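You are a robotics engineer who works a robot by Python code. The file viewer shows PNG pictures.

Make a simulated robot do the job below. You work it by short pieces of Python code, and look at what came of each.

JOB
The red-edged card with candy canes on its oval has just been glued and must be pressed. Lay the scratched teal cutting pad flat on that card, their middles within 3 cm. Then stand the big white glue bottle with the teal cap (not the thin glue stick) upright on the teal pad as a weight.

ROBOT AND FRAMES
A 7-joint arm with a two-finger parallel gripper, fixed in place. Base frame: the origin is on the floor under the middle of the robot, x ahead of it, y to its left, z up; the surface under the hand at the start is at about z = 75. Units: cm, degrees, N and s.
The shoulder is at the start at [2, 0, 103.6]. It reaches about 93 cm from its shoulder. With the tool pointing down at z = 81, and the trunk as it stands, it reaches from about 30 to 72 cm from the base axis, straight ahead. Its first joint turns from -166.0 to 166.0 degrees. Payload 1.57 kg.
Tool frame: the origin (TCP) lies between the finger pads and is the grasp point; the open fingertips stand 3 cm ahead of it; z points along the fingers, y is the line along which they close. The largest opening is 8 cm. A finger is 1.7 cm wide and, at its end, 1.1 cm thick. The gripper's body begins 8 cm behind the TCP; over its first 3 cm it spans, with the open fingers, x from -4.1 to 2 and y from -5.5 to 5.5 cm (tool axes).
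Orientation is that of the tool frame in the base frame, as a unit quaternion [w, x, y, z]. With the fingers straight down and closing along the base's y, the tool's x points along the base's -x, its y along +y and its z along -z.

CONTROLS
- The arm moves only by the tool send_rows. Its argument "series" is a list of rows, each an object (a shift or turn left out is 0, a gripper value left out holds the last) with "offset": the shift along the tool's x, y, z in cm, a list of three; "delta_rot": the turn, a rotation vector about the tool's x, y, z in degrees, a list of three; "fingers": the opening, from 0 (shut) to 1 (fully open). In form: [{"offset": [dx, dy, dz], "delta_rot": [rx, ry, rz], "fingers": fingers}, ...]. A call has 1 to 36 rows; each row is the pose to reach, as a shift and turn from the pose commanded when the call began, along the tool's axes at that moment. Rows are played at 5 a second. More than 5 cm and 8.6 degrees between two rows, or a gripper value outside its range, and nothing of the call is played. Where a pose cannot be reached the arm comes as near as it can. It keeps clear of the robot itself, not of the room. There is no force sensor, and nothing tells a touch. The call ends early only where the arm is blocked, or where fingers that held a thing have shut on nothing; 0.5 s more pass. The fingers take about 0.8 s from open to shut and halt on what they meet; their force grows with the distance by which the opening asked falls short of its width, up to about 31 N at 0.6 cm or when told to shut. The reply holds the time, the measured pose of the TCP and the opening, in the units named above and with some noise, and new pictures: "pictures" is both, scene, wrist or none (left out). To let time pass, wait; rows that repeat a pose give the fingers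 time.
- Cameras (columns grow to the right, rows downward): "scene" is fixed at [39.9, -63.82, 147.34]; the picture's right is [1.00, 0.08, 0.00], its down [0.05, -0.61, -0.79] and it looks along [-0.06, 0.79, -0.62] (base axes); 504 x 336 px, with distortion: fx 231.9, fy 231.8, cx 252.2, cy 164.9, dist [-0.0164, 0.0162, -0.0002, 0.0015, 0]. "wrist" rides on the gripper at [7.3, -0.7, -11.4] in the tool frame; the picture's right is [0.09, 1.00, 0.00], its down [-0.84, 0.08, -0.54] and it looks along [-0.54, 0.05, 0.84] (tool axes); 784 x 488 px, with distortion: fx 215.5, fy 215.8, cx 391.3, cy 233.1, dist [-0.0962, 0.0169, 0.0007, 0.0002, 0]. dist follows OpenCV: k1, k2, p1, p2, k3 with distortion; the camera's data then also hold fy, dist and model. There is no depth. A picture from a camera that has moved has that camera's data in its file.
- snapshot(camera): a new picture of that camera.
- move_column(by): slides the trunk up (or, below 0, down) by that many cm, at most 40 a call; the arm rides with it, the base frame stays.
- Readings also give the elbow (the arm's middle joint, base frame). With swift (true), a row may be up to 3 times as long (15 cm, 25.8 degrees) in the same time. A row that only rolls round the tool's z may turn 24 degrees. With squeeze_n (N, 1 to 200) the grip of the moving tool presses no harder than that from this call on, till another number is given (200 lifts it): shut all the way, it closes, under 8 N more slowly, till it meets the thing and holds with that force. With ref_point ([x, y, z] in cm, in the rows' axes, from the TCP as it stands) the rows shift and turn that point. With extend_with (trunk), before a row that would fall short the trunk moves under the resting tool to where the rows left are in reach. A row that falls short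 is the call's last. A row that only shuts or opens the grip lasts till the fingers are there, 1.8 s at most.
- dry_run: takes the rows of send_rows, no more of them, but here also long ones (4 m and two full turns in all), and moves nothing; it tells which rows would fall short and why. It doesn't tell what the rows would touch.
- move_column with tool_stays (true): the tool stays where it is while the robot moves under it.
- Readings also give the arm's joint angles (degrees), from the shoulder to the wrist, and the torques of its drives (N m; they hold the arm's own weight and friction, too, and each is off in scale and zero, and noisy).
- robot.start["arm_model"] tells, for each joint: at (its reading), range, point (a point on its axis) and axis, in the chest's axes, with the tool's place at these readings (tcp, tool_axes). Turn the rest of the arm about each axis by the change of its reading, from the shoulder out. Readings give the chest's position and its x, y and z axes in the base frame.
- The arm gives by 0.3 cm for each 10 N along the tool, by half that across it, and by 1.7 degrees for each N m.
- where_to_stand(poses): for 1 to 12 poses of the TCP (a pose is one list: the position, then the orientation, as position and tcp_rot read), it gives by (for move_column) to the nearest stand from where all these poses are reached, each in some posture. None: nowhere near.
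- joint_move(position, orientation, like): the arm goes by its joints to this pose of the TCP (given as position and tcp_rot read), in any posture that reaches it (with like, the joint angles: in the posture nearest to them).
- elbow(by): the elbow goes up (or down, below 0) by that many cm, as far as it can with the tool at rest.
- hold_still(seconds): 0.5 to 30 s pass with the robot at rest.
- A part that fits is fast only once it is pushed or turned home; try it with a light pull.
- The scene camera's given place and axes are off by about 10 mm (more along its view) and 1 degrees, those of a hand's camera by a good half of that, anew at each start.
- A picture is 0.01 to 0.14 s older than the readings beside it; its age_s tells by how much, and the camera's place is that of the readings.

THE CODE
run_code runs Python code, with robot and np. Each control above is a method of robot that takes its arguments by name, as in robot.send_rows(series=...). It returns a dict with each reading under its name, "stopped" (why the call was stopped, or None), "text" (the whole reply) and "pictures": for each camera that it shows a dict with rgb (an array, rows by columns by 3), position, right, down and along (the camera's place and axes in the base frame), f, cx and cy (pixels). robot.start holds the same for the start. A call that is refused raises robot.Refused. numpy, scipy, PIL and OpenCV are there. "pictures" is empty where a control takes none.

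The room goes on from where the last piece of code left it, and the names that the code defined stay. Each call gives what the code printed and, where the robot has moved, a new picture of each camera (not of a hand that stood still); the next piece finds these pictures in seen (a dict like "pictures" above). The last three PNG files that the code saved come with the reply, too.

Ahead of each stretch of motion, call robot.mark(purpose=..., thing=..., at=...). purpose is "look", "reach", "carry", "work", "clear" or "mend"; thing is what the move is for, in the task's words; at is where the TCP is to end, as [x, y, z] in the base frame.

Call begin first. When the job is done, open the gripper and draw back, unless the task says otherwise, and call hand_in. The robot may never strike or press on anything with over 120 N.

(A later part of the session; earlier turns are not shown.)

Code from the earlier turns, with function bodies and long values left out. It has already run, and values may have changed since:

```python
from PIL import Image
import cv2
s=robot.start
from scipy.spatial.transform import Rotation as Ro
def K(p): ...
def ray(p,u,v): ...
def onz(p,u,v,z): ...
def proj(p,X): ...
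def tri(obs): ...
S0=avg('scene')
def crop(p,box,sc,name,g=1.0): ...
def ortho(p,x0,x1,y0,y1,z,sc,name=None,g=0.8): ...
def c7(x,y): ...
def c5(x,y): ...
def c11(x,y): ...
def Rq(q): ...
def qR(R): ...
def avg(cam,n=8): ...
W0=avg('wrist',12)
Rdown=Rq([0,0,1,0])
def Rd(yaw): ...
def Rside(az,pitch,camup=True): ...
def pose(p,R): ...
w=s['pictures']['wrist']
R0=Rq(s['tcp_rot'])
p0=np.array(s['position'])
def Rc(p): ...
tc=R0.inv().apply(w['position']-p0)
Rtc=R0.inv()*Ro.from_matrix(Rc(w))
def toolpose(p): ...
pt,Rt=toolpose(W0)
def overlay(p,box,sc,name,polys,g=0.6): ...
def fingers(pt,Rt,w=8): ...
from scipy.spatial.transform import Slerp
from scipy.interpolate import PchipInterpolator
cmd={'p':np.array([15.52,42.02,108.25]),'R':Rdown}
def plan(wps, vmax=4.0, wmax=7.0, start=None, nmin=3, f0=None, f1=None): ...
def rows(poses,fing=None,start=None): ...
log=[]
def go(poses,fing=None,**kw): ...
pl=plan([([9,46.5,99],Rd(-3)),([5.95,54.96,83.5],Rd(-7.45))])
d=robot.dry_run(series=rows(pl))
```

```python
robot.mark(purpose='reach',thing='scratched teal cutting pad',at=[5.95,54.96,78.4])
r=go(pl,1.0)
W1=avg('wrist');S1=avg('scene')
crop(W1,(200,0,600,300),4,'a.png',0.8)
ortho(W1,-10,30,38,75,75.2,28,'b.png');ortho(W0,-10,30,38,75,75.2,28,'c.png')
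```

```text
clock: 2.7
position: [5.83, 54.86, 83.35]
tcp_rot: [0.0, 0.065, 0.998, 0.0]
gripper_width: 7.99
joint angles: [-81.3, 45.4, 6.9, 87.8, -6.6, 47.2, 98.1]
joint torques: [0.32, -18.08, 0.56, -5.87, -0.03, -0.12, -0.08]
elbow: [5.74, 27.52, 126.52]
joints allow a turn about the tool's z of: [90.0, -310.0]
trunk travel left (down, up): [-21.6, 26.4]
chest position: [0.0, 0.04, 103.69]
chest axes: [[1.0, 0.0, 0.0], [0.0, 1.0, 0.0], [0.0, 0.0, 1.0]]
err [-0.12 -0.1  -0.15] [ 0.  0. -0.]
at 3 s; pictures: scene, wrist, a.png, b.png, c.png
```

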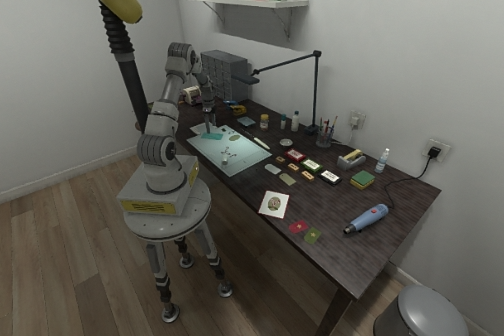

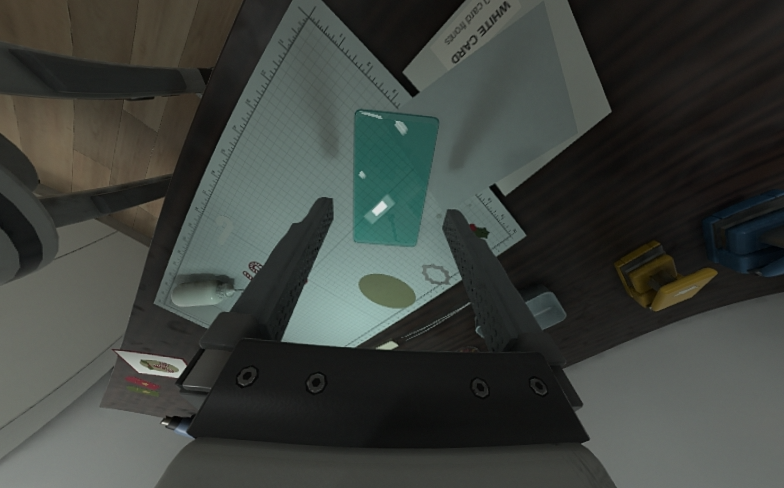

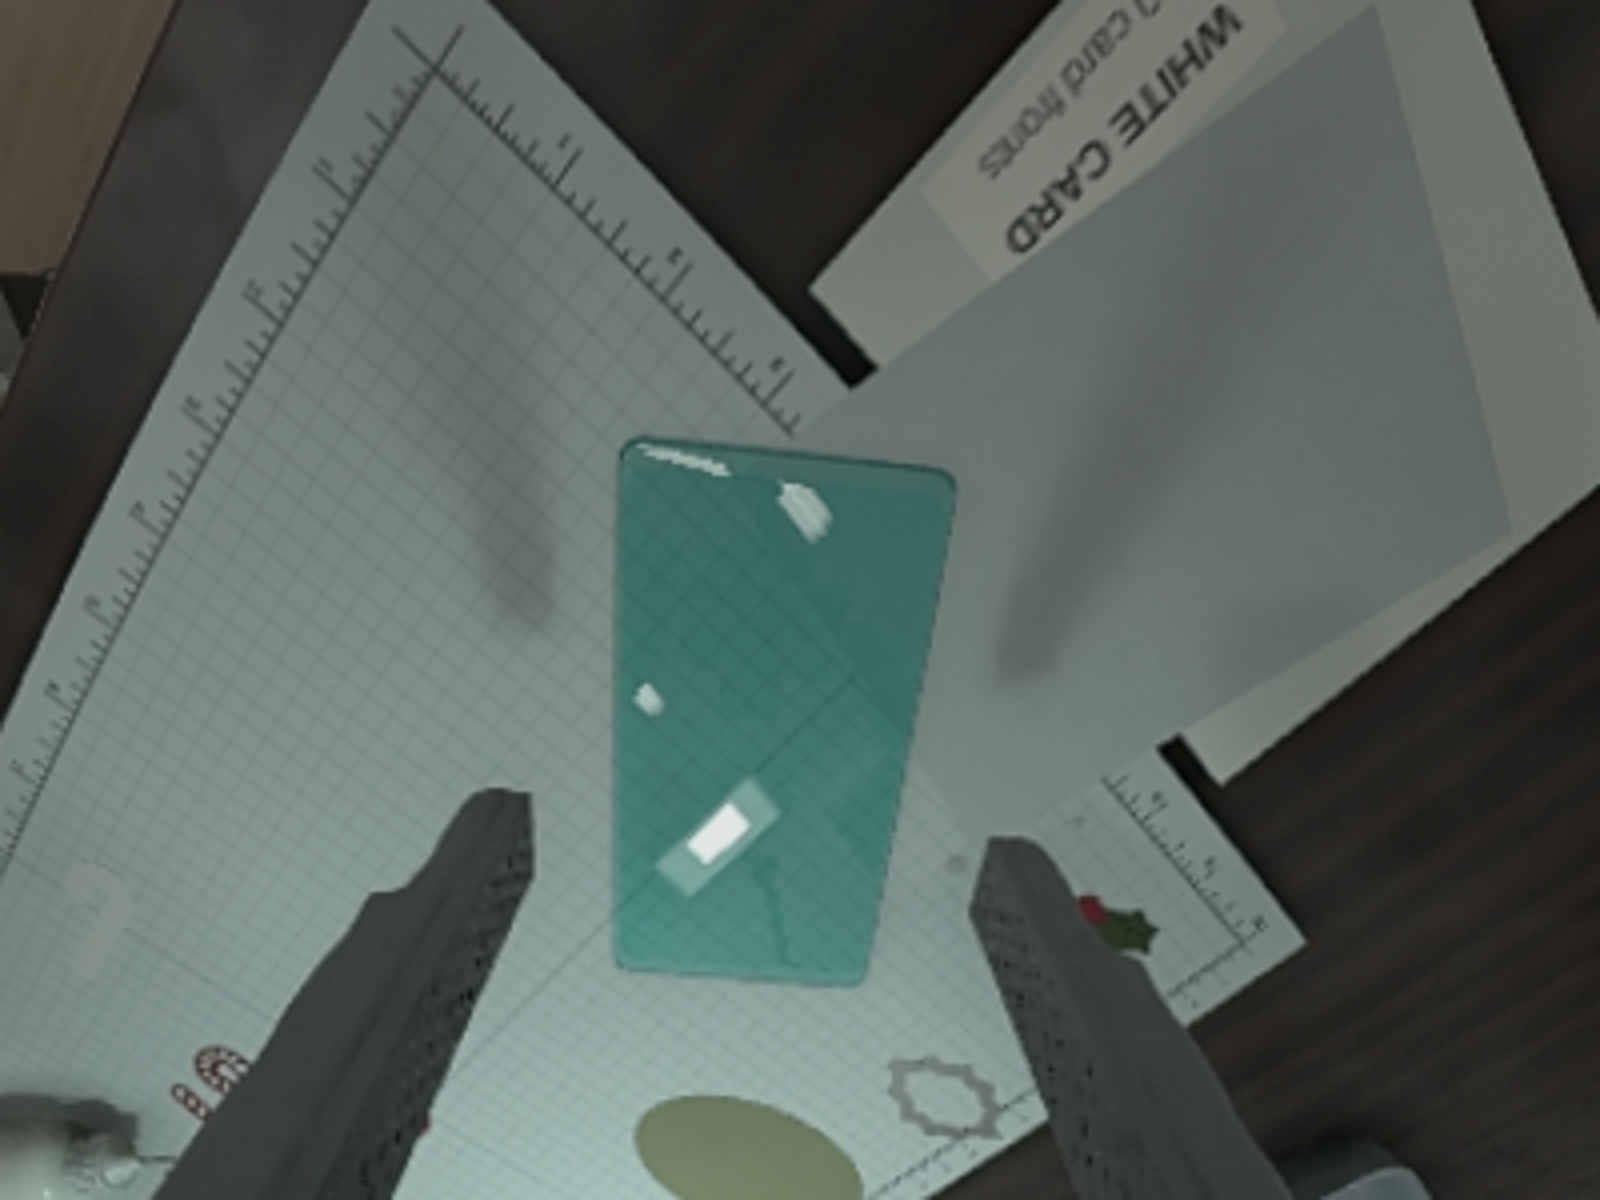

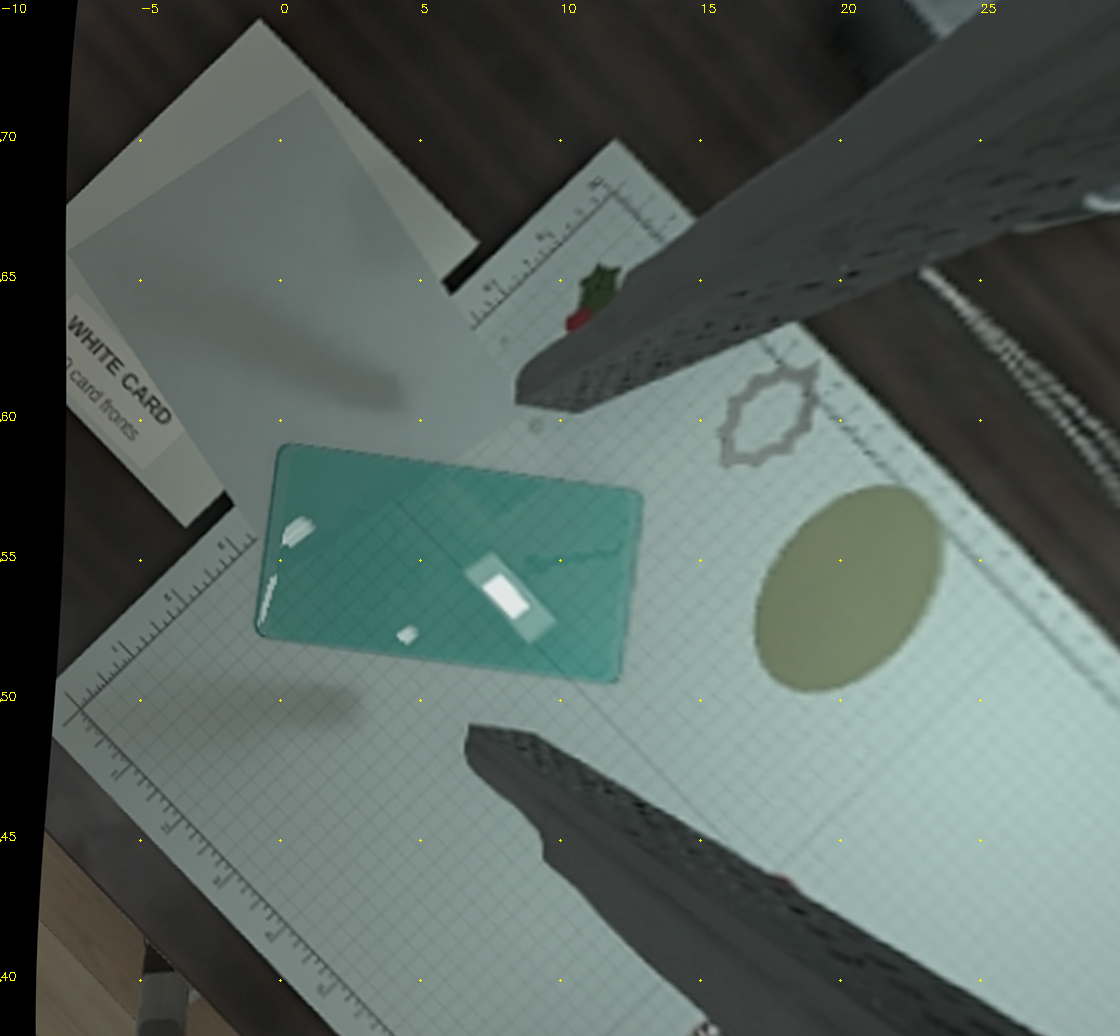

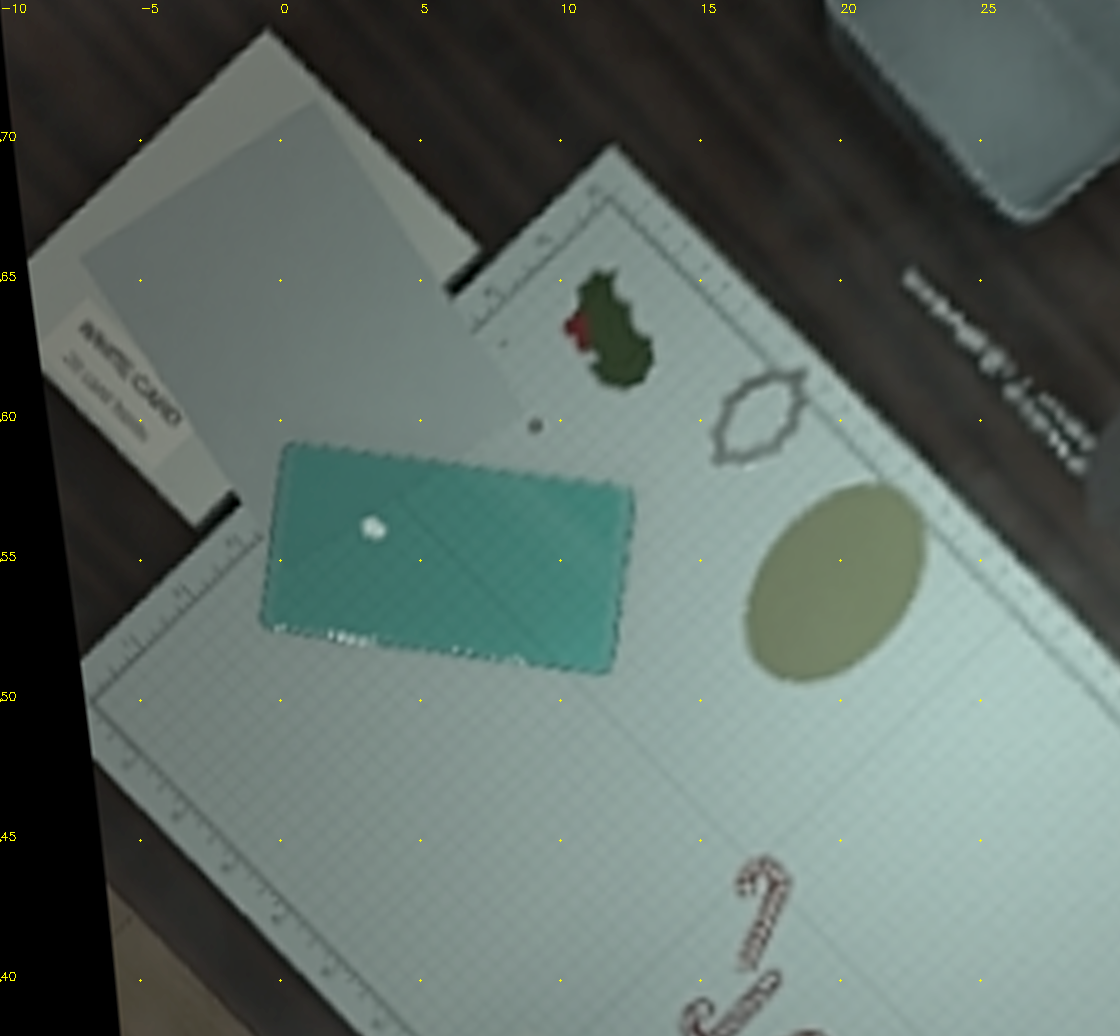

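```python
from scipy.optimize import least_squares
def corr(p,x,dp=np.zeros(6)):
    pt,Rt=toolpose(p);q=dict(p)
    pt=pt+dp[:3];Rt=Ro.from_rotvec(dp[3:],degrees=True)*Rt
    q['position']=pt+Rt.apply(tc+x[:3]);M=(Rt*Ro.from_rotvec(x[3:6],degrees=True)*Rtc).as_matrix()
    q['right'],q['down'],q['along']=M.T;return q
def match(A,B,X,h=1.6,sr=0.9,sc=20,blurA=0.1,blurB=0.1):
    x,y,z=X
    a=ortho(A,x-h,x+h,y-h,y+h,z,sc).astype(np.float32);b=ortho(B,x-h-sr,x+h+sr,y-h-sr,y+h+sr,z,sc).astype(np.float32)
    a=cv2.GaussianBlur(a,(0,0),blurA*sc);b=cv2.GaussianBlur(b,(0,0),blurB*sc)
    m=cv2.matchTemplate(b,a,cv2.TM_CCOEFF_NORMED);j,i=np.unravel_index(m.argmax(),m.shape)
    if not(0<i<m.shape[1]-1 and 0<j<m.shape[0]-1): return None
    di=.5*(m[j,i-1]-m[j,i+1])/(m[j,i-1]-2*m[j,i]+m[j,i+1]);dj=.5*(m[j-1,i]-m[j+1,i])/(m[j-1,i]-2*m[j,i]+m[j+1,i])
    Y=[x+(i+di)/sc-sr,y-(j+dj)/sc+sr,z]
    return proj(A,X)[0],proj(B,Y)[0],m.max()
feats={'matTR':(11.8,68.8,1.5),'gapR':(6.3,65,1.3),'gapL':(-1.7,56.9,1.1),'die':(17.2,60,2),'oval':(19.8,54.1,3.6),'matL':(-6,51,1.2),'packT':(-0.4,73,1.4),'text':(-5,61.5,1.8),'vell':(1.3,70.8,1.2),'packL':(-3,56.6,1.0),'matB':(22,19.3,1.5),'cane':(15.2,38.4,1.1),'dot':(9.1,59.6,.45),'card1':(37.3,-1.5,2.0)}
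M=[]
for k,(x,y,h) in feats.items():
    m=match(W0,W1,[x,y,75.9],h)
    if m: 
        X,e=tri([(W0,*m[0]),(W1,*m[1])]);print(k,round(m[2],2),X,e);M.append((k,m))
use=[m for k,m in M if m[2]>.85 and k in('matTR','gapR','gapL','die','oval','matL','matB','cane','dot','vell')]
def res(v):
    x=np.r_[v[0:2],0,v[2:5]];a=corr(W0,x,v[6:12]);b=corr(W1,x,v[12:18]);o=[]
    for m in use: o+=list((proj(a,onz(b,*m[1],v[5]))[0]-m[0])/0.25)
    return np.r_[o,v[:2]/.5,v[2:5]/.5,v[6:9]/.05,v[9:12]/.08,v[12:15]/.05,v[15:18]/.08]
o=least_squares(res,np.r_[np.zeros(5),75.9,np.zeros(12)]);print(o.x,o.fun,np.sqrt(np.diag(np.linalg.inv(o.jac.T@o.jac))))
crop(W1,(340,95,455,260),8,'a.png',0.8)
crop(S1,(180,95,240,155),16,'b.png',0.8)
```

```text
matTR 0.99 [11.83 69.25 75.37] [array([0.55, 0.03]), array([-0.91, -0.13])]
gapR 0.99 [ 6.26 65.57 75.02] [array([0.49, 0.07]), array([-0.87, -0.17])]
gapL 0.99 [-2.06 57.25 74.74] [array([-0.22, -0.75]), array([0.86, 1.27])]
die 0.95 [17.27 60.17 75.6 ] [array([0.18, 0.07]), array([-0.27, -0.12])]
oval 0.99 [19.85 54.15 75.72] [array([ 0.01, -0.  ]), array([0.01, 0.01])]
packT 1.0 [-0.69 73.8  75.05] [array([ 1.21, -0.62]), array([-2.53,  1.17])]
text 0.96 [-5.93 62.7  73.13] [array([-0.18, -0.75]), array([0.75, 1.33])]
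vell 1.0 [ 1.05 71.68 74.86] [array([ 1.1 , -0.34]), array([-2.15,  0.58])]
packL 0.99 [-3.42 56.94 74.75] [array([-0.15, -0.95]), array([0.86, 1.69])]
matB 0.99 [21.75 19.41 76.29] [array([-0.54, -0.66]), array([1.03, 0.57])]
cane 0.35 [15.08 38.32 75.98] [array([-0.43, -0.62]), array([0.93, 0.68])]
dot 0.63 [ 9.1  59.85 75.25] [array([-0.09, -0.07]), array([0.22, 0.1 ])]
card1 0.94 [37.06 -1.36 76.12] [array([-0.42, -0.35]), array([0.69, 0.24])]
[-0.01  0.16 -0.33  0.58 -0.26 75.93 -0.01  0.    0.01  0.01  0.02 -0.02
  0.01 -0.   -0.01 -0.   -0.01  0.02] [-0.49  0.2   0.31  0.11 -0.03  0.24 -0.11  0.24  0.28 -0.3   0.25 -0.42
 -0.21 -0.23 -0.03  0.31 -0.66  1.16 -0.52 -0.24  0.04  0.12  0.11  0.29
 -0.22  0.24 -0.04 -0.12 -0.02 -0.1   0.29] [0.47 0.48 0.13 0.21 0.37 0.12 0.05 0.05 0.05 0.07 0.08 0.06 0.05 0.05
 0.05 0.07 0.08 0.06]
at 3 s; pictures: a.png, b.png
```

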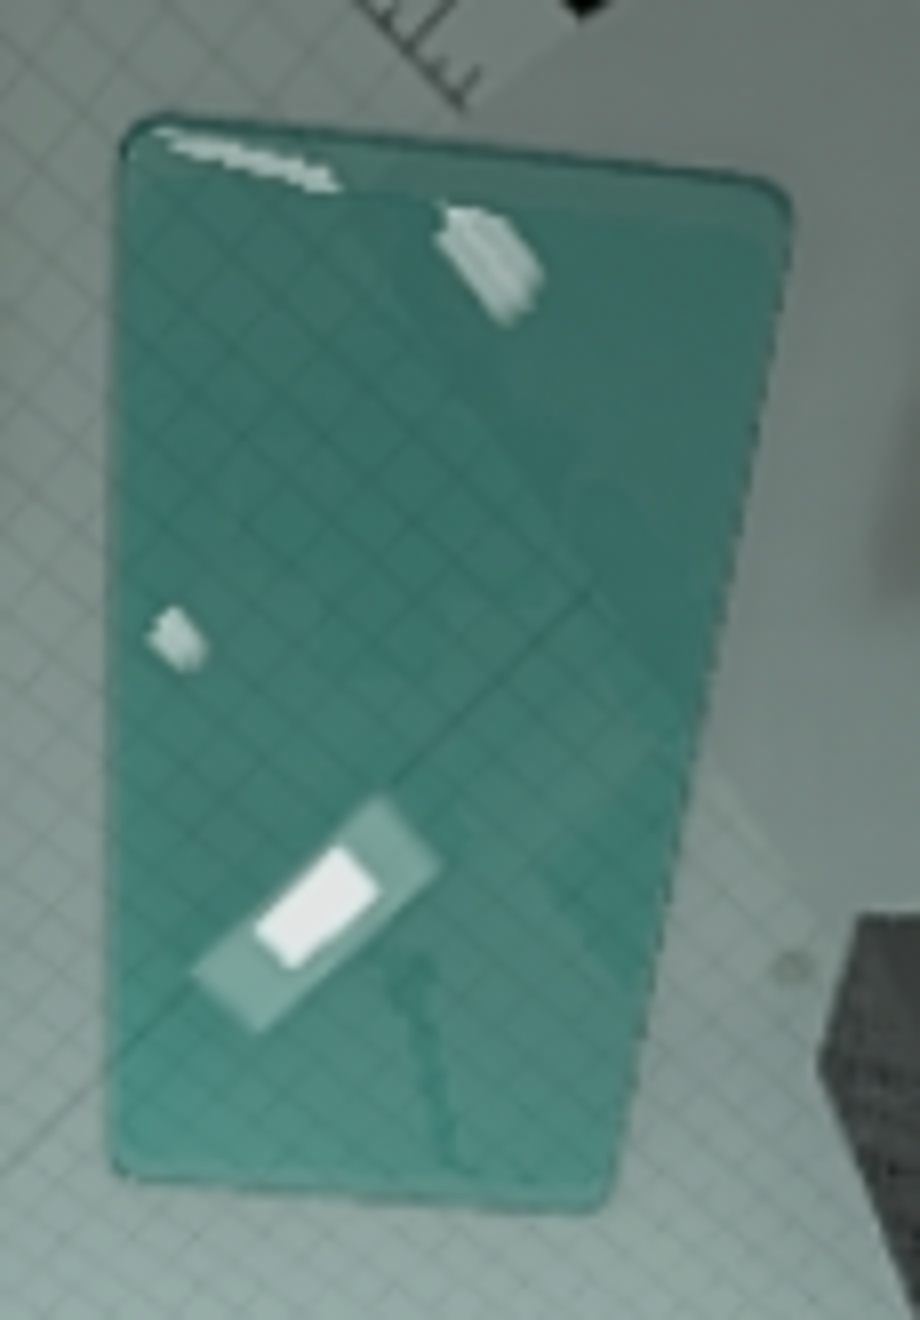

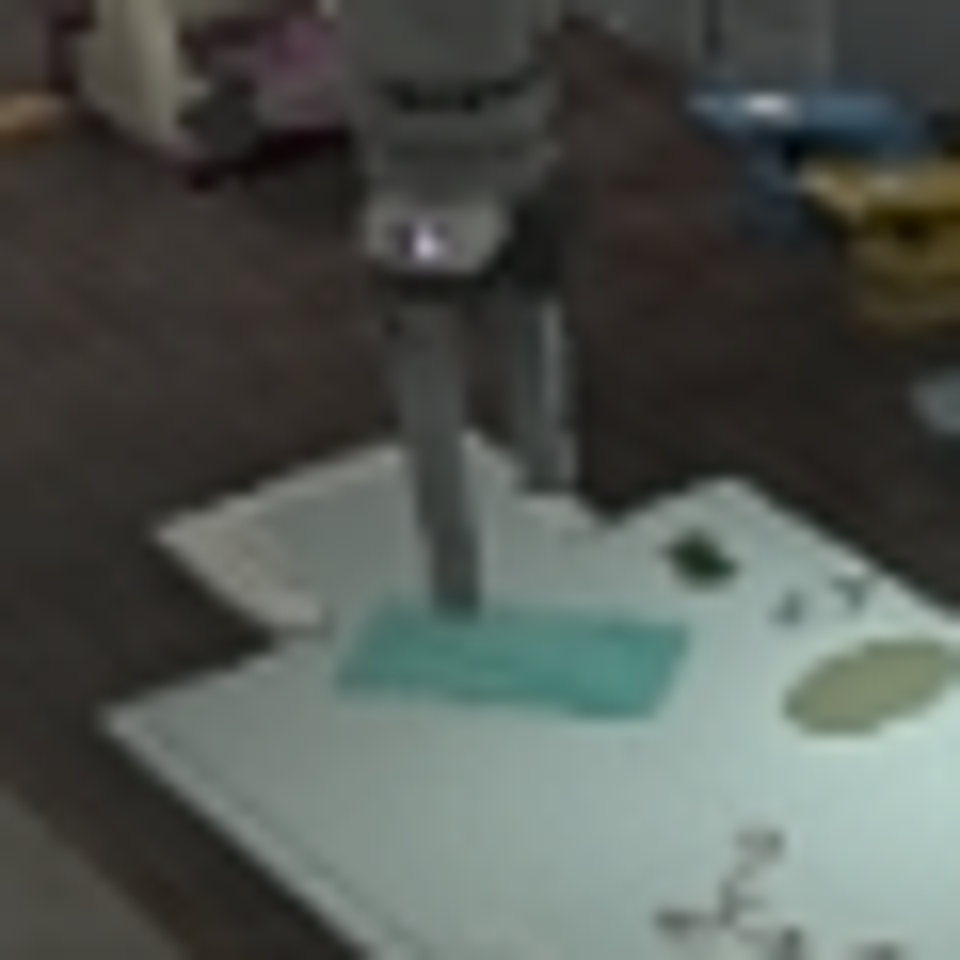

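```python
from scipy.ndimage import map_coordinates,gaussian_filter1d
def edgepts(p,a,b,n=10,w=3,ch=None):
    g=p['rgb'].astype(float);g=g.mean(2) if ch is None else g[...,ch]
    a,b=np.array(a,float),np.array(b,float);d=(b-a)/np.linalg.norm(b-a);nn=np.array([-d[1],d[0]]);out=[]
    ss=np.arange(-w,w+.01,.05)
    for t in np.linspace(0,1,n):
        c=a+t*(b-a);Q=c+ss[:,None]*nn
        v=map_coordinates(g,[Q[:,1],Q[:,0]],order=1);mid=(v[:10].mean()+v[-10:].mean())/2
        i=np.argmin(abs(v-mid)+abs(ss)*.01);out.append(Q[i])
    return np.array(out)
def line(P):
    c=P.mean(0);d=np.linalg.svd(P-c)[2][0];return np.cross(np.r_[c,1],np.r_[c+d,1])
def isect(l,m): x=np.cross(l,m);return x[:2]/x[2]
Lt=line(edgepts(W1,(332,201),(333,215)));Lf=line(edgepts(W1,(326.5,197.5),(330,198),4,2));Lb=line(edgepts(W1,(331,223),(322,243)))
Rt_=line(edgepts(W1,(446.3,212),(442.7,225)));Rf=line(edgepts(W1,(449,209),(452,209),4,2));Rb=line(edgepts(W1,(444,233),(451,251)))
tips=np.array([isect(Lt,Lf),isect(Lt,Lb),isect(Rt_,Rf),isect(Rt_,Rb)]);print(tips)
def res2(v):
    x=v[:6];a=corr(W0,x,v[7:13]);b=corr(W1,x,v[13:19]);o=[]
    for m in use: o+=list((proj(a,onz(b,*m[1],v[6]))[0]-m[0])/0.2)
    pt,Rt=toolpose(W1);h=v[19];ww=4+v[20]
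    T=Rt.apply([[h,-ww,3],[-h,-ww,3],[h,ww,3],[-h,ww,3]])+pt
    o+=list(((proj(corr(W1,x),T)-tips)/0.4).ravel())
    return np.r_[o,v[:3]/.5,v[3:6]/.5,v[7:10]/.05,v[10:13]/.08,v[13:16]/.05,v[16:19]/.08,(v[19]-.8)/.1,v[20]/.03]
o=least_squares(res2,np.r_[np.zeros(6),75.9,np.zeros(12),.8,0]);print(o.x,o.fun,np.sqrt(np.diag(np.linalg.inv(o.jac.T@o.jac))))
XC=o.x[:6];A=corr(W0,XC,o.x[7:13]);B=corr(W1,XC,o.x[13:19])
def c8(x,y): return (340+(x+.5)/8-.5,95+(y+.5)/8-.5)
E1=[edgepts(W1,c8(*a),c8(*b),20,3,0) for a,b in [((200,115),(740,175)),((790,260),(615,1170)),((570,1213),(160,1182)),((110,1130),(118,200))]]
E0=[edgepts(W0,c11(*a),c11(*b),20,3,0) for a,b in [((470,165),(780,275)),((805,340),(540,1060)),((480,1100),(200,1015)),((175,960),(325,480))]]
def res3(v):
    c=v[:2];a=np.radians(v[2]);u=np.array([np.cos(a),np.sin(a)]);n=np.array([-u[1],u[0]]);o=[]
    for p,E in((A,E0),(B,E1)):
        for e,(dd,hh) in zip(E,[(-u,v[3]),(n,v[4]),(u,v[3]),(-n,v[4])]):
            o+=[(onz(p,*q,v[5])[:2]-c)@dd-hh/2 for q in e]
    return np.array(o)
o3=least_squares(res3,[6,55,-7.5,12.6,6.7,76],loss='soft_l1',f_scale=.05);print('pad',o3.x,o3.fun.std())
```

```text
[[332.35 198.18]
 [333.25 217.49]
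 [446.82 208.58]
 [441.53 227.49]]
[-0.35 -0.08  0.7  -0.35  0.49 -0.69 75.27 -0.    0.01  0.01  0.02  0.01
 -0.02  0.   -0.01 -0.01  0.   -0.    0.02  0.77  0.01] [-0.69  0.21  0.38  0.07  0.22  0.34 -0.16  0.35  0.33 -0.26  0.17 -0.58
 -0.16 -0.13  0.23 -0.17 -0.15  0.88 -0.59 -0.01  0.5  -0.73 -0.7  -0.16
  1.4  -0.69  0.98 -1.37 -0.07  0.22  0.15  0.22  0.18 -0.29  0.07 -0.22
 -0.15  0.04 -0.01  0.25 -0.28  0.34] [0.07 0.05 0.11 0.11 0.16 0.2  0.14 0.05 0.05 0.05 0.07 0.07 0.06 0.05
 0.05 0.05 0.07 0.08 0.06 0.02 0.03]
pad [ 5.82 55.   -6.97 12.62  6.69 75.42] 0.04373829253257464
at 3 s; pictures: none, as the robot has not moved
```

```python
cmd['p']=cmd['p']+np.array([-.08,-.07,-.11])
r=go(plan([([5.82,55.0,78.45],Rd(-7.0))],vmax=2.0),1.0)
W2=avg('wrist')
crop(W2,(290,100,490,300),6,'a.png',0.8)
pt,Rt=toolpose(W2)
def rect(c,yaw,L,Wd,z):
    a=np.radians(yaw);u=np.array([np.cos(a),np.sin(a),0]);n=np.array([-u[1],u[0],0]);c=np.array([c[0],c[1],z])
    return np.array([c+i*u*L/2+j*n*Wd/2 for i,j in[(1,1),(1,-1),(-1,-1),(-1,1)]])
overlay(corr(W2,XC),(290,100,490,300),6,'b.png',[rect(o3.x[:2],*o3.x[2:])])
```

```text
clock: 4.3
position: [5.82, 55.13, 78.69]
tcp_rot: [0.0, 0.06, 0.998, 0.0]
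gripper_width: 7.98
joint angles: [-81.8, 50.4, 6.3, 87.6, -7.2, 42.4, 98.0]
joint torques: [0.44, -17.48, 0.59, -4.62, 0.01, -0.13, -0.11]
elbow: [6.11, 29.86, 123.84]
joints allow a turn about the tool's z of: [90.0, -310.0]
trunk travel left (down, up): [-21.6, 26.4]
chest position: [0.0, 0.03, 103.7]
chest axes: [[1.0, 0.0, 0.0], [0.0, 1.0, 0.0001], [0.0, -0.0001, 1.0]]
err [0.   0.13 0.24] [0.   0.   0.12]
at 4 s; pictures: scene, wrist, a.png, b.png
```

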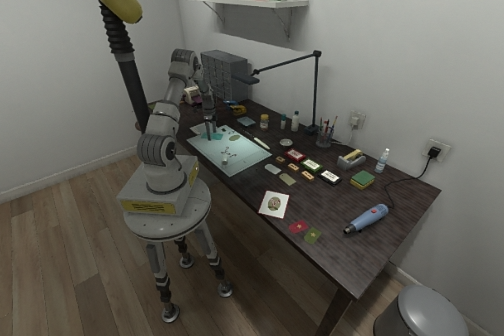

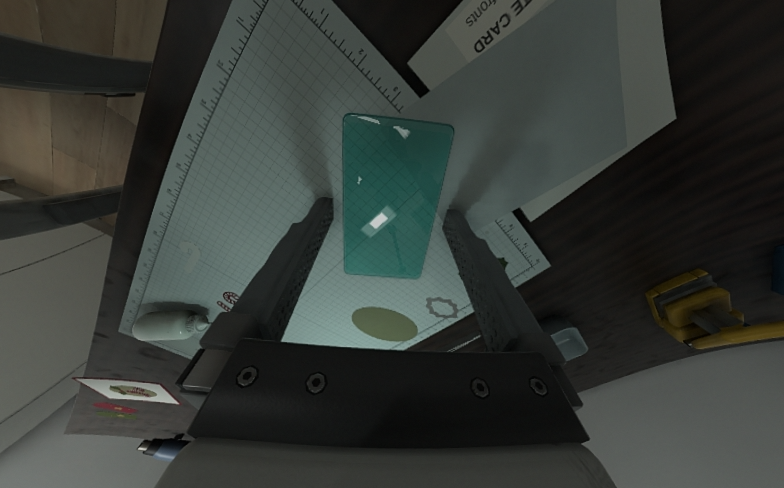

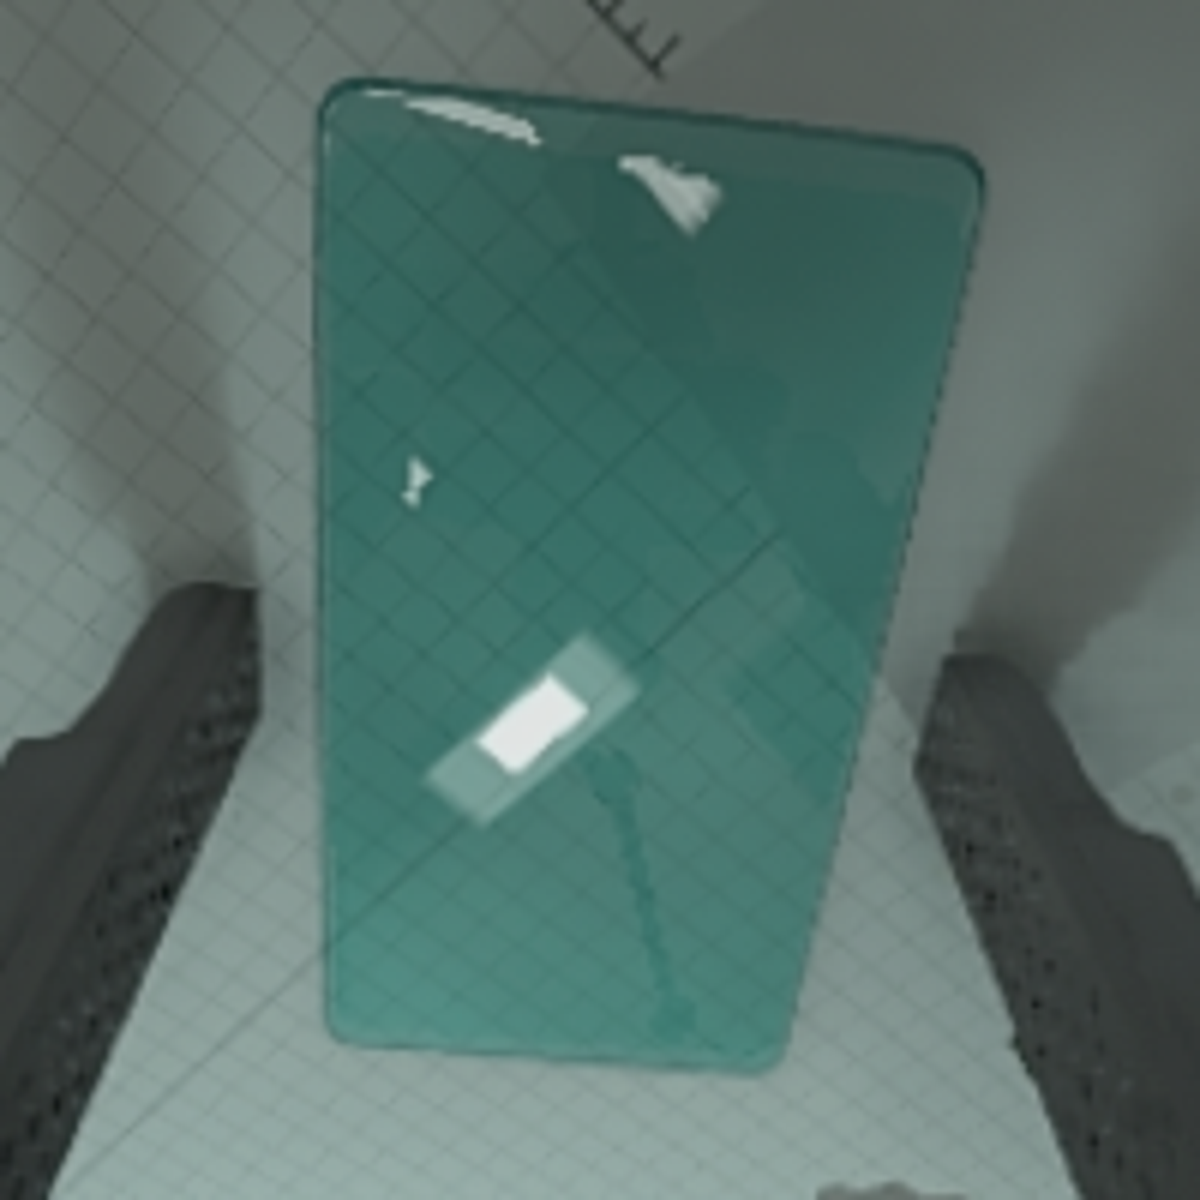

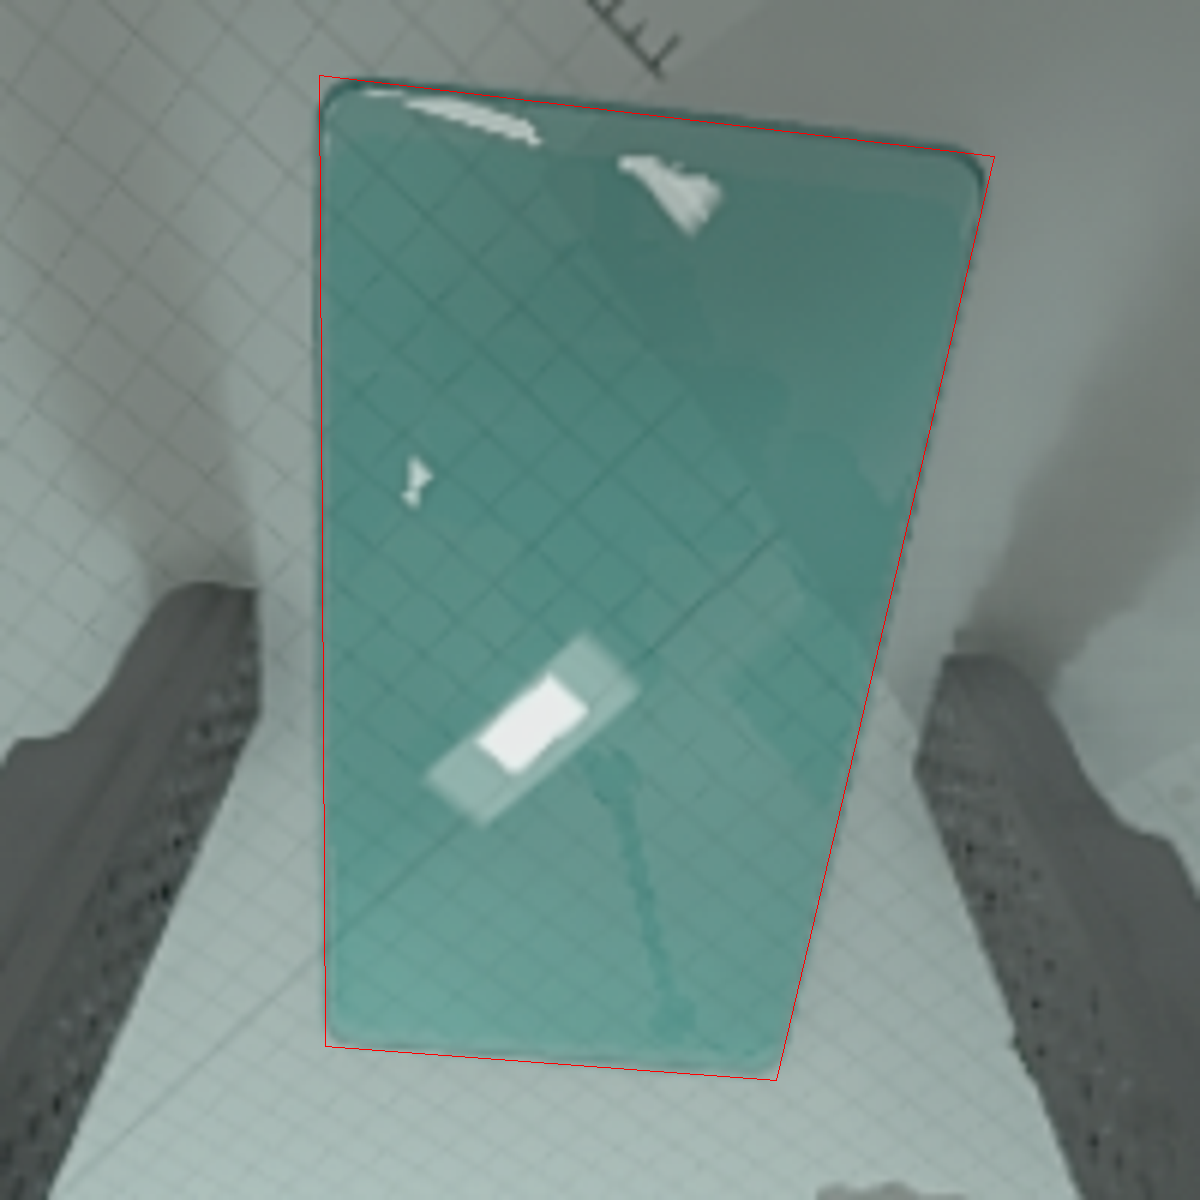

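```python
def enh(p,box,sc,name):
    a=p['rgb'][box[1]:box[3],box[0]:box[2]].astype(float);lo,hi=np.percentile(a,[1,99]);a=np.clip((a-lo)/(hi-lo),0,1)*255
    im=Image.fromarray(a.astype(np.uint8));im.resize((im.width*sc,im.height*sc),Image.BICUBIC).save(name)
W2=avg('wrist',16)
enh(W2,(420,180,490,245),14,'a.png');enh(W2,(295,170,365,235),14,'b.png')
C=corr(W2,XC);M2=[]
for x,y,h in [(11.8,68.8,1),(6.3,65,1),(-1.7,56.9,1.1),(17.2,60,1.3),(19.8,54.1,3),(-3,53.5,1.2),(0,42.5,1.5),(3,40,1.5),(-2,44.5,1.5)]:
    m=match(B,C,[x,y,75.27],h,sr=.4,sc=30,blurA=.04,blurB=.05)
    if m and m[2]>.8:M2.append(m)
def r4(v): return np.concatenate([proj(corr(W2,XC,v),onz(B,*m[0],75.27))[0]-m[1] for m in M2])
o4=least_squares(r4,np.zeros(6));print(len(M2),o4.x,o4.fun)
```

```text
9 [ 0.09 -0.01 -0.07  0.06 -0.03 -0.16] [-0.1  -0.06  0.15  0.13 -0.1  -0.07 -0.07 -0.09  0.01  0.08  0.02  0.02
  0.16  0.   -0.05  0.11 -0.04 -0.1 ]
at 4 s; pictures: a.png, b.png
```

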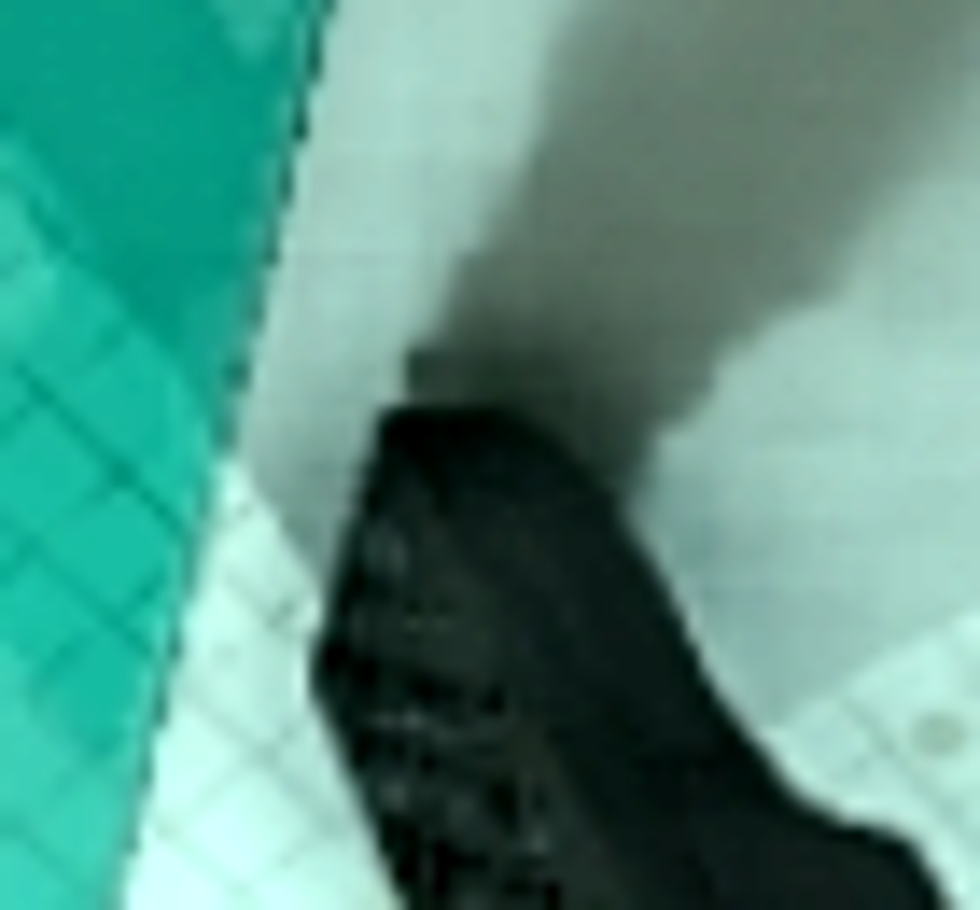

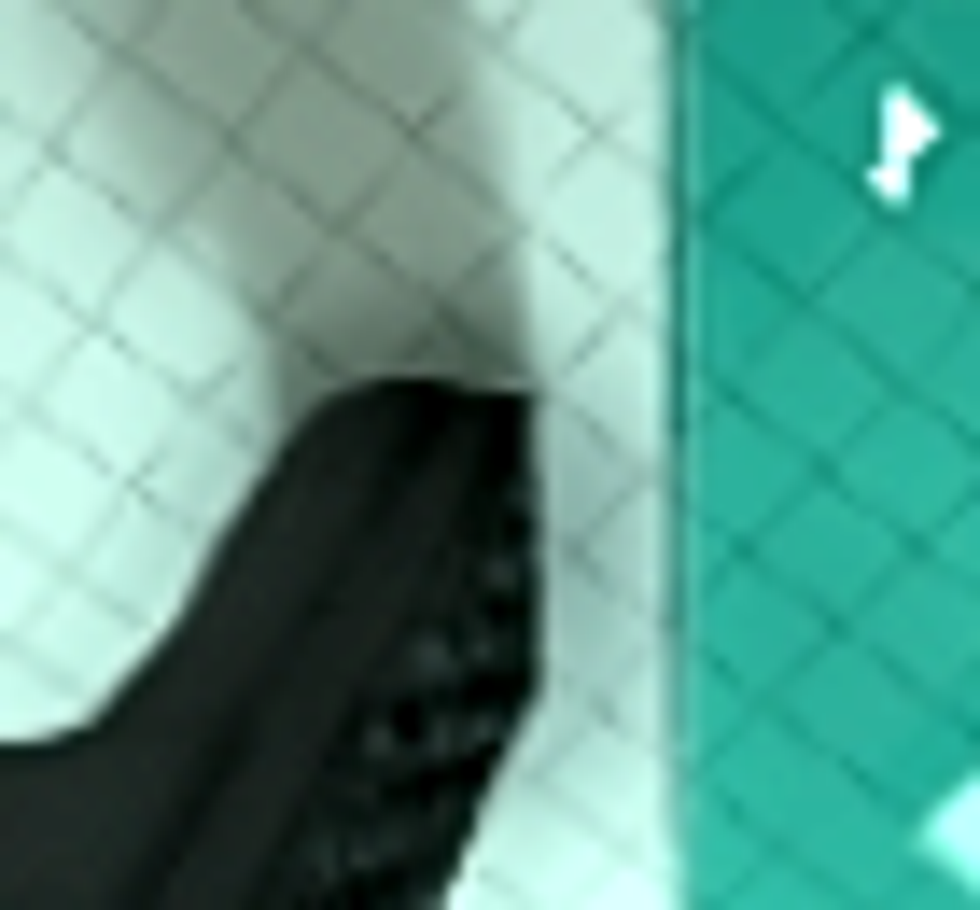

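```python
p=cmd['p']+[-.03,-.08,-.27]
r=go([(p,cmd['R']),(p,cmd['R'])],[1.0,0.0],squeeze_n=14)
W3=avg('wrist')
crop(W3,(290,100,490,300),6,'a.png',0.8)
```

```text
clock: 5.7
position: [5.77, 55.1, 78.61]
tcp_rot: [0.0, 0.06, 0.998, 0.002]
gripper_width: 6.6
joint angles: [-81.9, 50.3, 6.2, 87.9, -7.2, 42.0, 98.1]
joint torques: [0.51, -13.92, 0.51, -3.39, -0.03, -0.46, -0.09]
elbow: [5.8, 29.62, 124.26]
joints allow a turn about the tool's z of: [90.0, -310.0]
trunk travel left (down, up): [-21.6, 26.4]
chest position: [0.0, -0.01, 103.7]
chest axes: [[1.0, 0.0, 0.0001], [0.0, 1.0, 0.0007], [-0.0001, -0.0007, 1.0]]
err [-0.02  0.18  0.43] [ 0.23 -0.01  0.12]
at 6 s; pictures: scene, wrist, a.png
```

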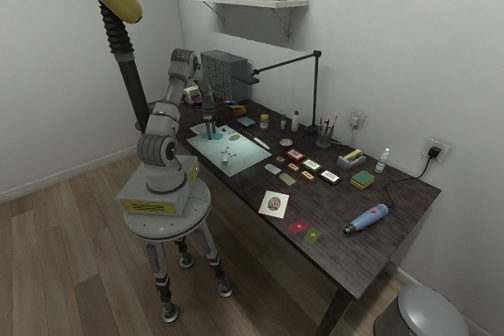

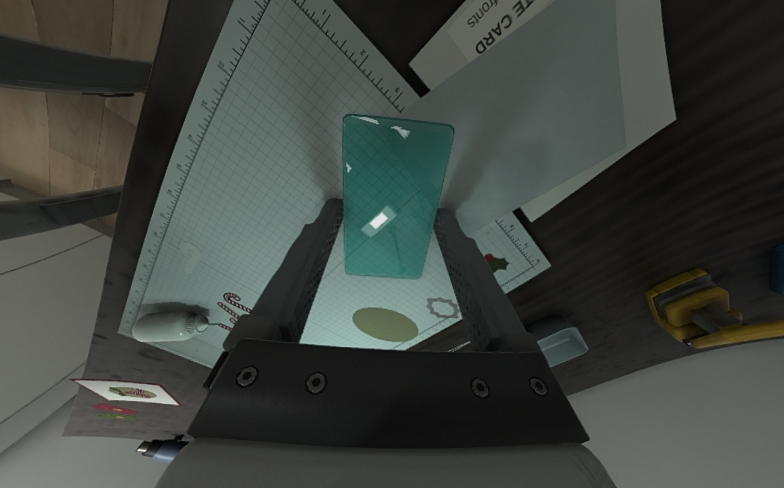

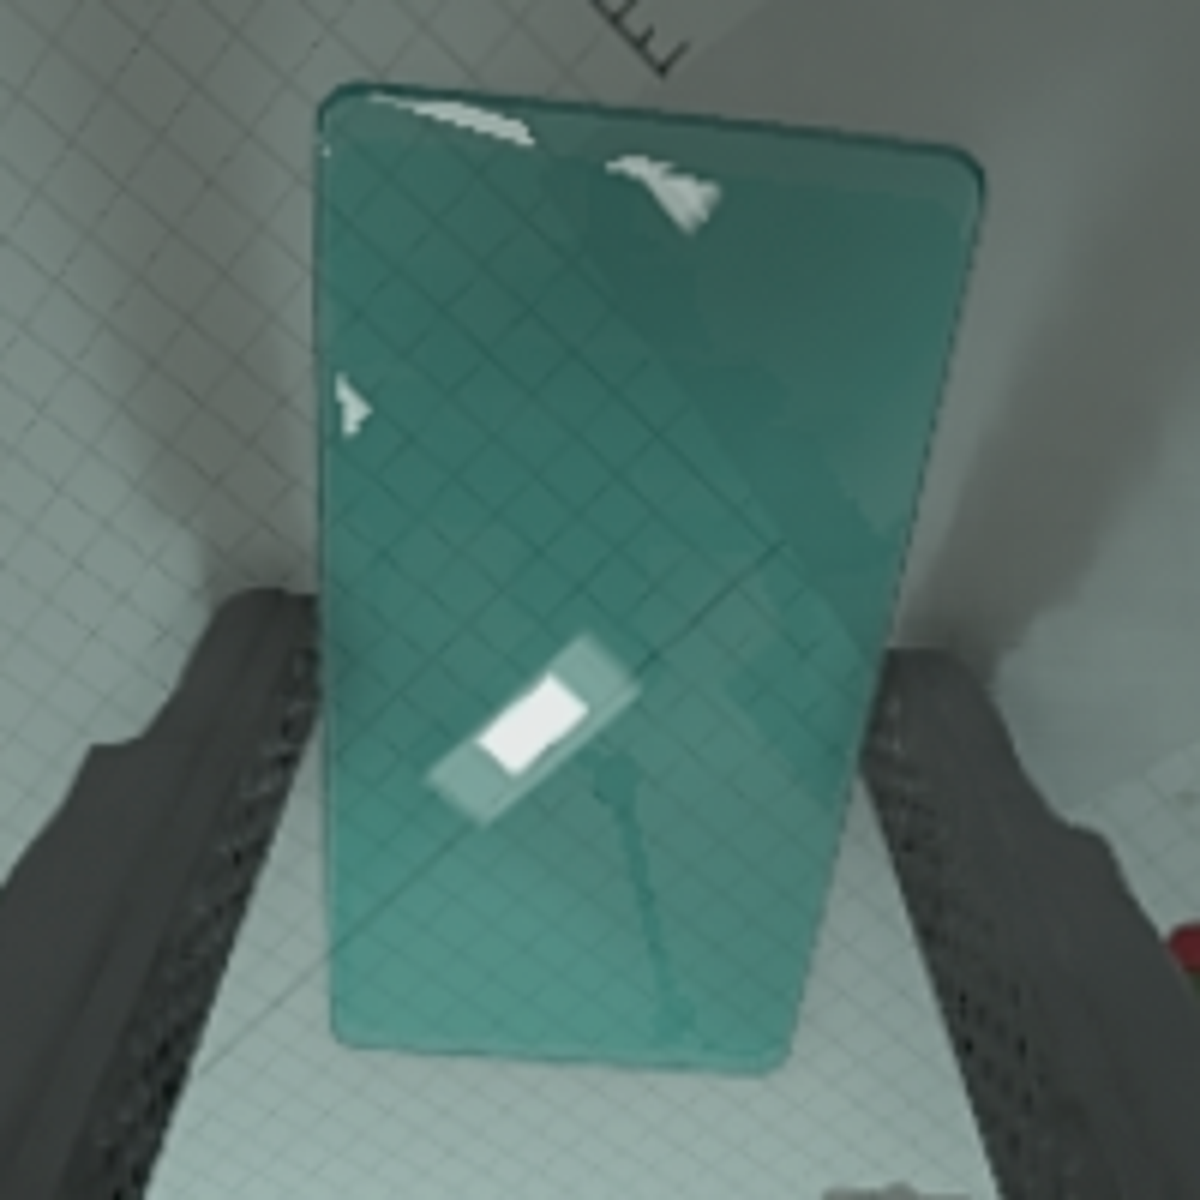

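```python
cw=[(170+x/4-.4,180+y/4-.4) for x,y in[(154,156),(371,214),(371,338),(170,286)]]
cs=[(160+x/5-.4,70+y/5-.4) for x,y in[(488,714),(533,599),(651,623),(617,747)]]
for a,b in zip(cw,cs): print(onz(A,*a,74.9),onz(S0,*b,75.1))
CC=np.array([onz(A,*a,74.9) for a in cw]);print(CC.mean(0));d=(CC[1]+CC[2]-CC[0]-CC[3]);print(np.degrees(np.arctan2(d[1],d[0])))
cmd['p']=cmd['p']+[.06,.08,.1]
x,y,z=cmd['p']
pl=plan([([x,y,81.0],Rd(-7))],vmax=1.6,nmin=3)
st={'p':pl[-1][0],'R':pl[-1][1]}
pl=[(np.array([x,y,z+.5]),Rd(-7)),(np.array([x,y,z+1.4]),Rd(-7))]
st={'p':pl[-1][0],'R':pl[-1][1]}
pl+=plan([([x,y-.8,82.5],Rd(-7.5)),([8,46,85.5],Rd(-17)),([18,34.5,86],Rd(-38)),([31,24,86],Rd(-64)),([40.5,11,85],Rd(-91)),([43.7,3,82],Rd(-102))],start=st,vmax=4.0)
print(len(pl),np.array([p for p,R in pl]));print(robot.dry_run(series=rows(pl))['text'])
```

```text
[36.48 -0.78 74.9 ] [37.07 -2.46 75.1 ]
[39.41 12.62 74.9 ] [40.26 11.02 75.1 ]
[49.76 10.31 74.9 ] [50.59  8.83 75.1 ]
[46.78 -3.32 74.9 ] [47.29 -4.98 75.1 ]
[43.11  4.71 74.9 ]
77.6647328765029
22 [[ 5.85 55.   78.78]
 [ 5.85 55.   79.68]
 [ 5.85 54.83 80.74]
 [ 5.89 53.69 83.03]
 [ 6.66 50.16 84.67]
 [ 7.83 46.43 85.46]
 [ 9.75 42.95 85.71]
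 [12.34 39.92 85.87]
 [15.2  37.13 85.97]
 [18.11 34.4  86.  ]
 [21.16 31.82 86.  ]
 [24.37 29.45 86.  ]
 [27.58 27.06 86.  ]
 [30.58 24.43 86.  ]
 [33.27 21.48 85.95]
 [35.78 18.38 85.77]
 [38.08 15.13 85.48]
 [40.12 11.72 85.09]
 [41.82  8.2  84.29]
 [42.95  5.31 83.09]
 [43.53  3.58 82.27]
 [43.7   3.   82.  ]]
every row is in reach
at 6 s; pictures: scene, wrist
```

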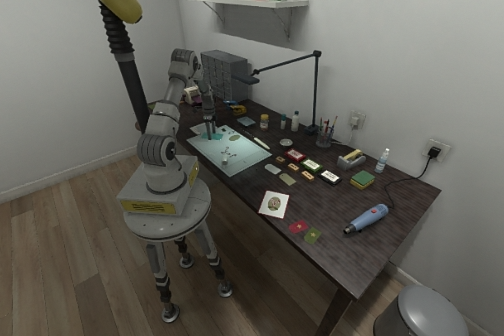

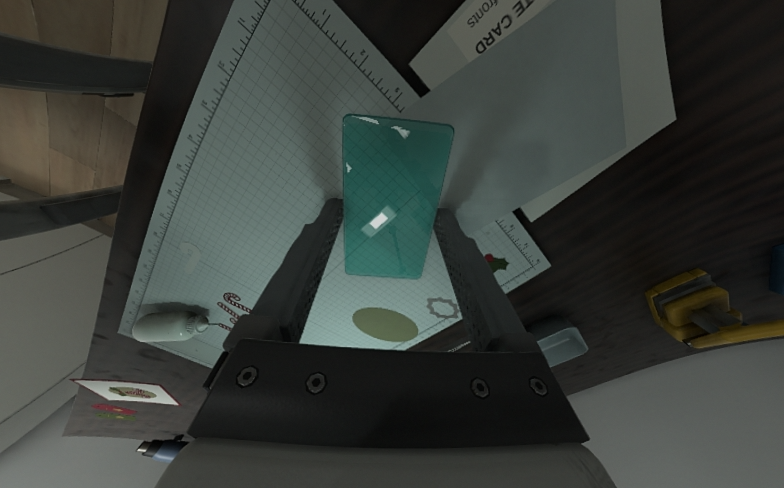

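```python
robot.mark(purpose='carry',thing='scratched teal cutting pad',at=[43.3,4.2,78.3])
r=go([(np.array([x,y,z+dz]),Rd(-7)) for dz in (.5,1.4,2.5,3.2)])
W4=avg('wrist',4);S4=avg('scene',4)
crop(W4,(290,100,490,300),5,'a.png',0.8);crop(S4,(180,95,240,155),14,'b.png',0.8)
```

```text
clock: 6.9
position: [5.79, 55.08, 81.53]
tcp_rot: [0.0, 0.06, 0.998, 0.002]
gripper_width: 6.54
joint angles: [-81.7, 47.2, 6.5, 88.2, -6.7, 44.8, 97.7]
joint torques: [-0.13, -18.65, 0.59, -5.98, -0.04, 0.05, -0.01]
elbow: [5.7, 28.64, 125.71]
joints allow a turn about the tool's z of: [90.0, -310.0]
trunk travel left (down, up): [-21.6, 26.4]
chest position: [0.0, 0.04, 103.69]
chest axes: [[1.0, 0.0, 0.0], [0.0, 1.0, 0.0], [0.0, 0.0, 1.0]]
err [-0.06  0.08  0.05] [ 0.23 -0.01  0.12]
at 7 s; pictures: scene, wrist, a.png, b.png
```

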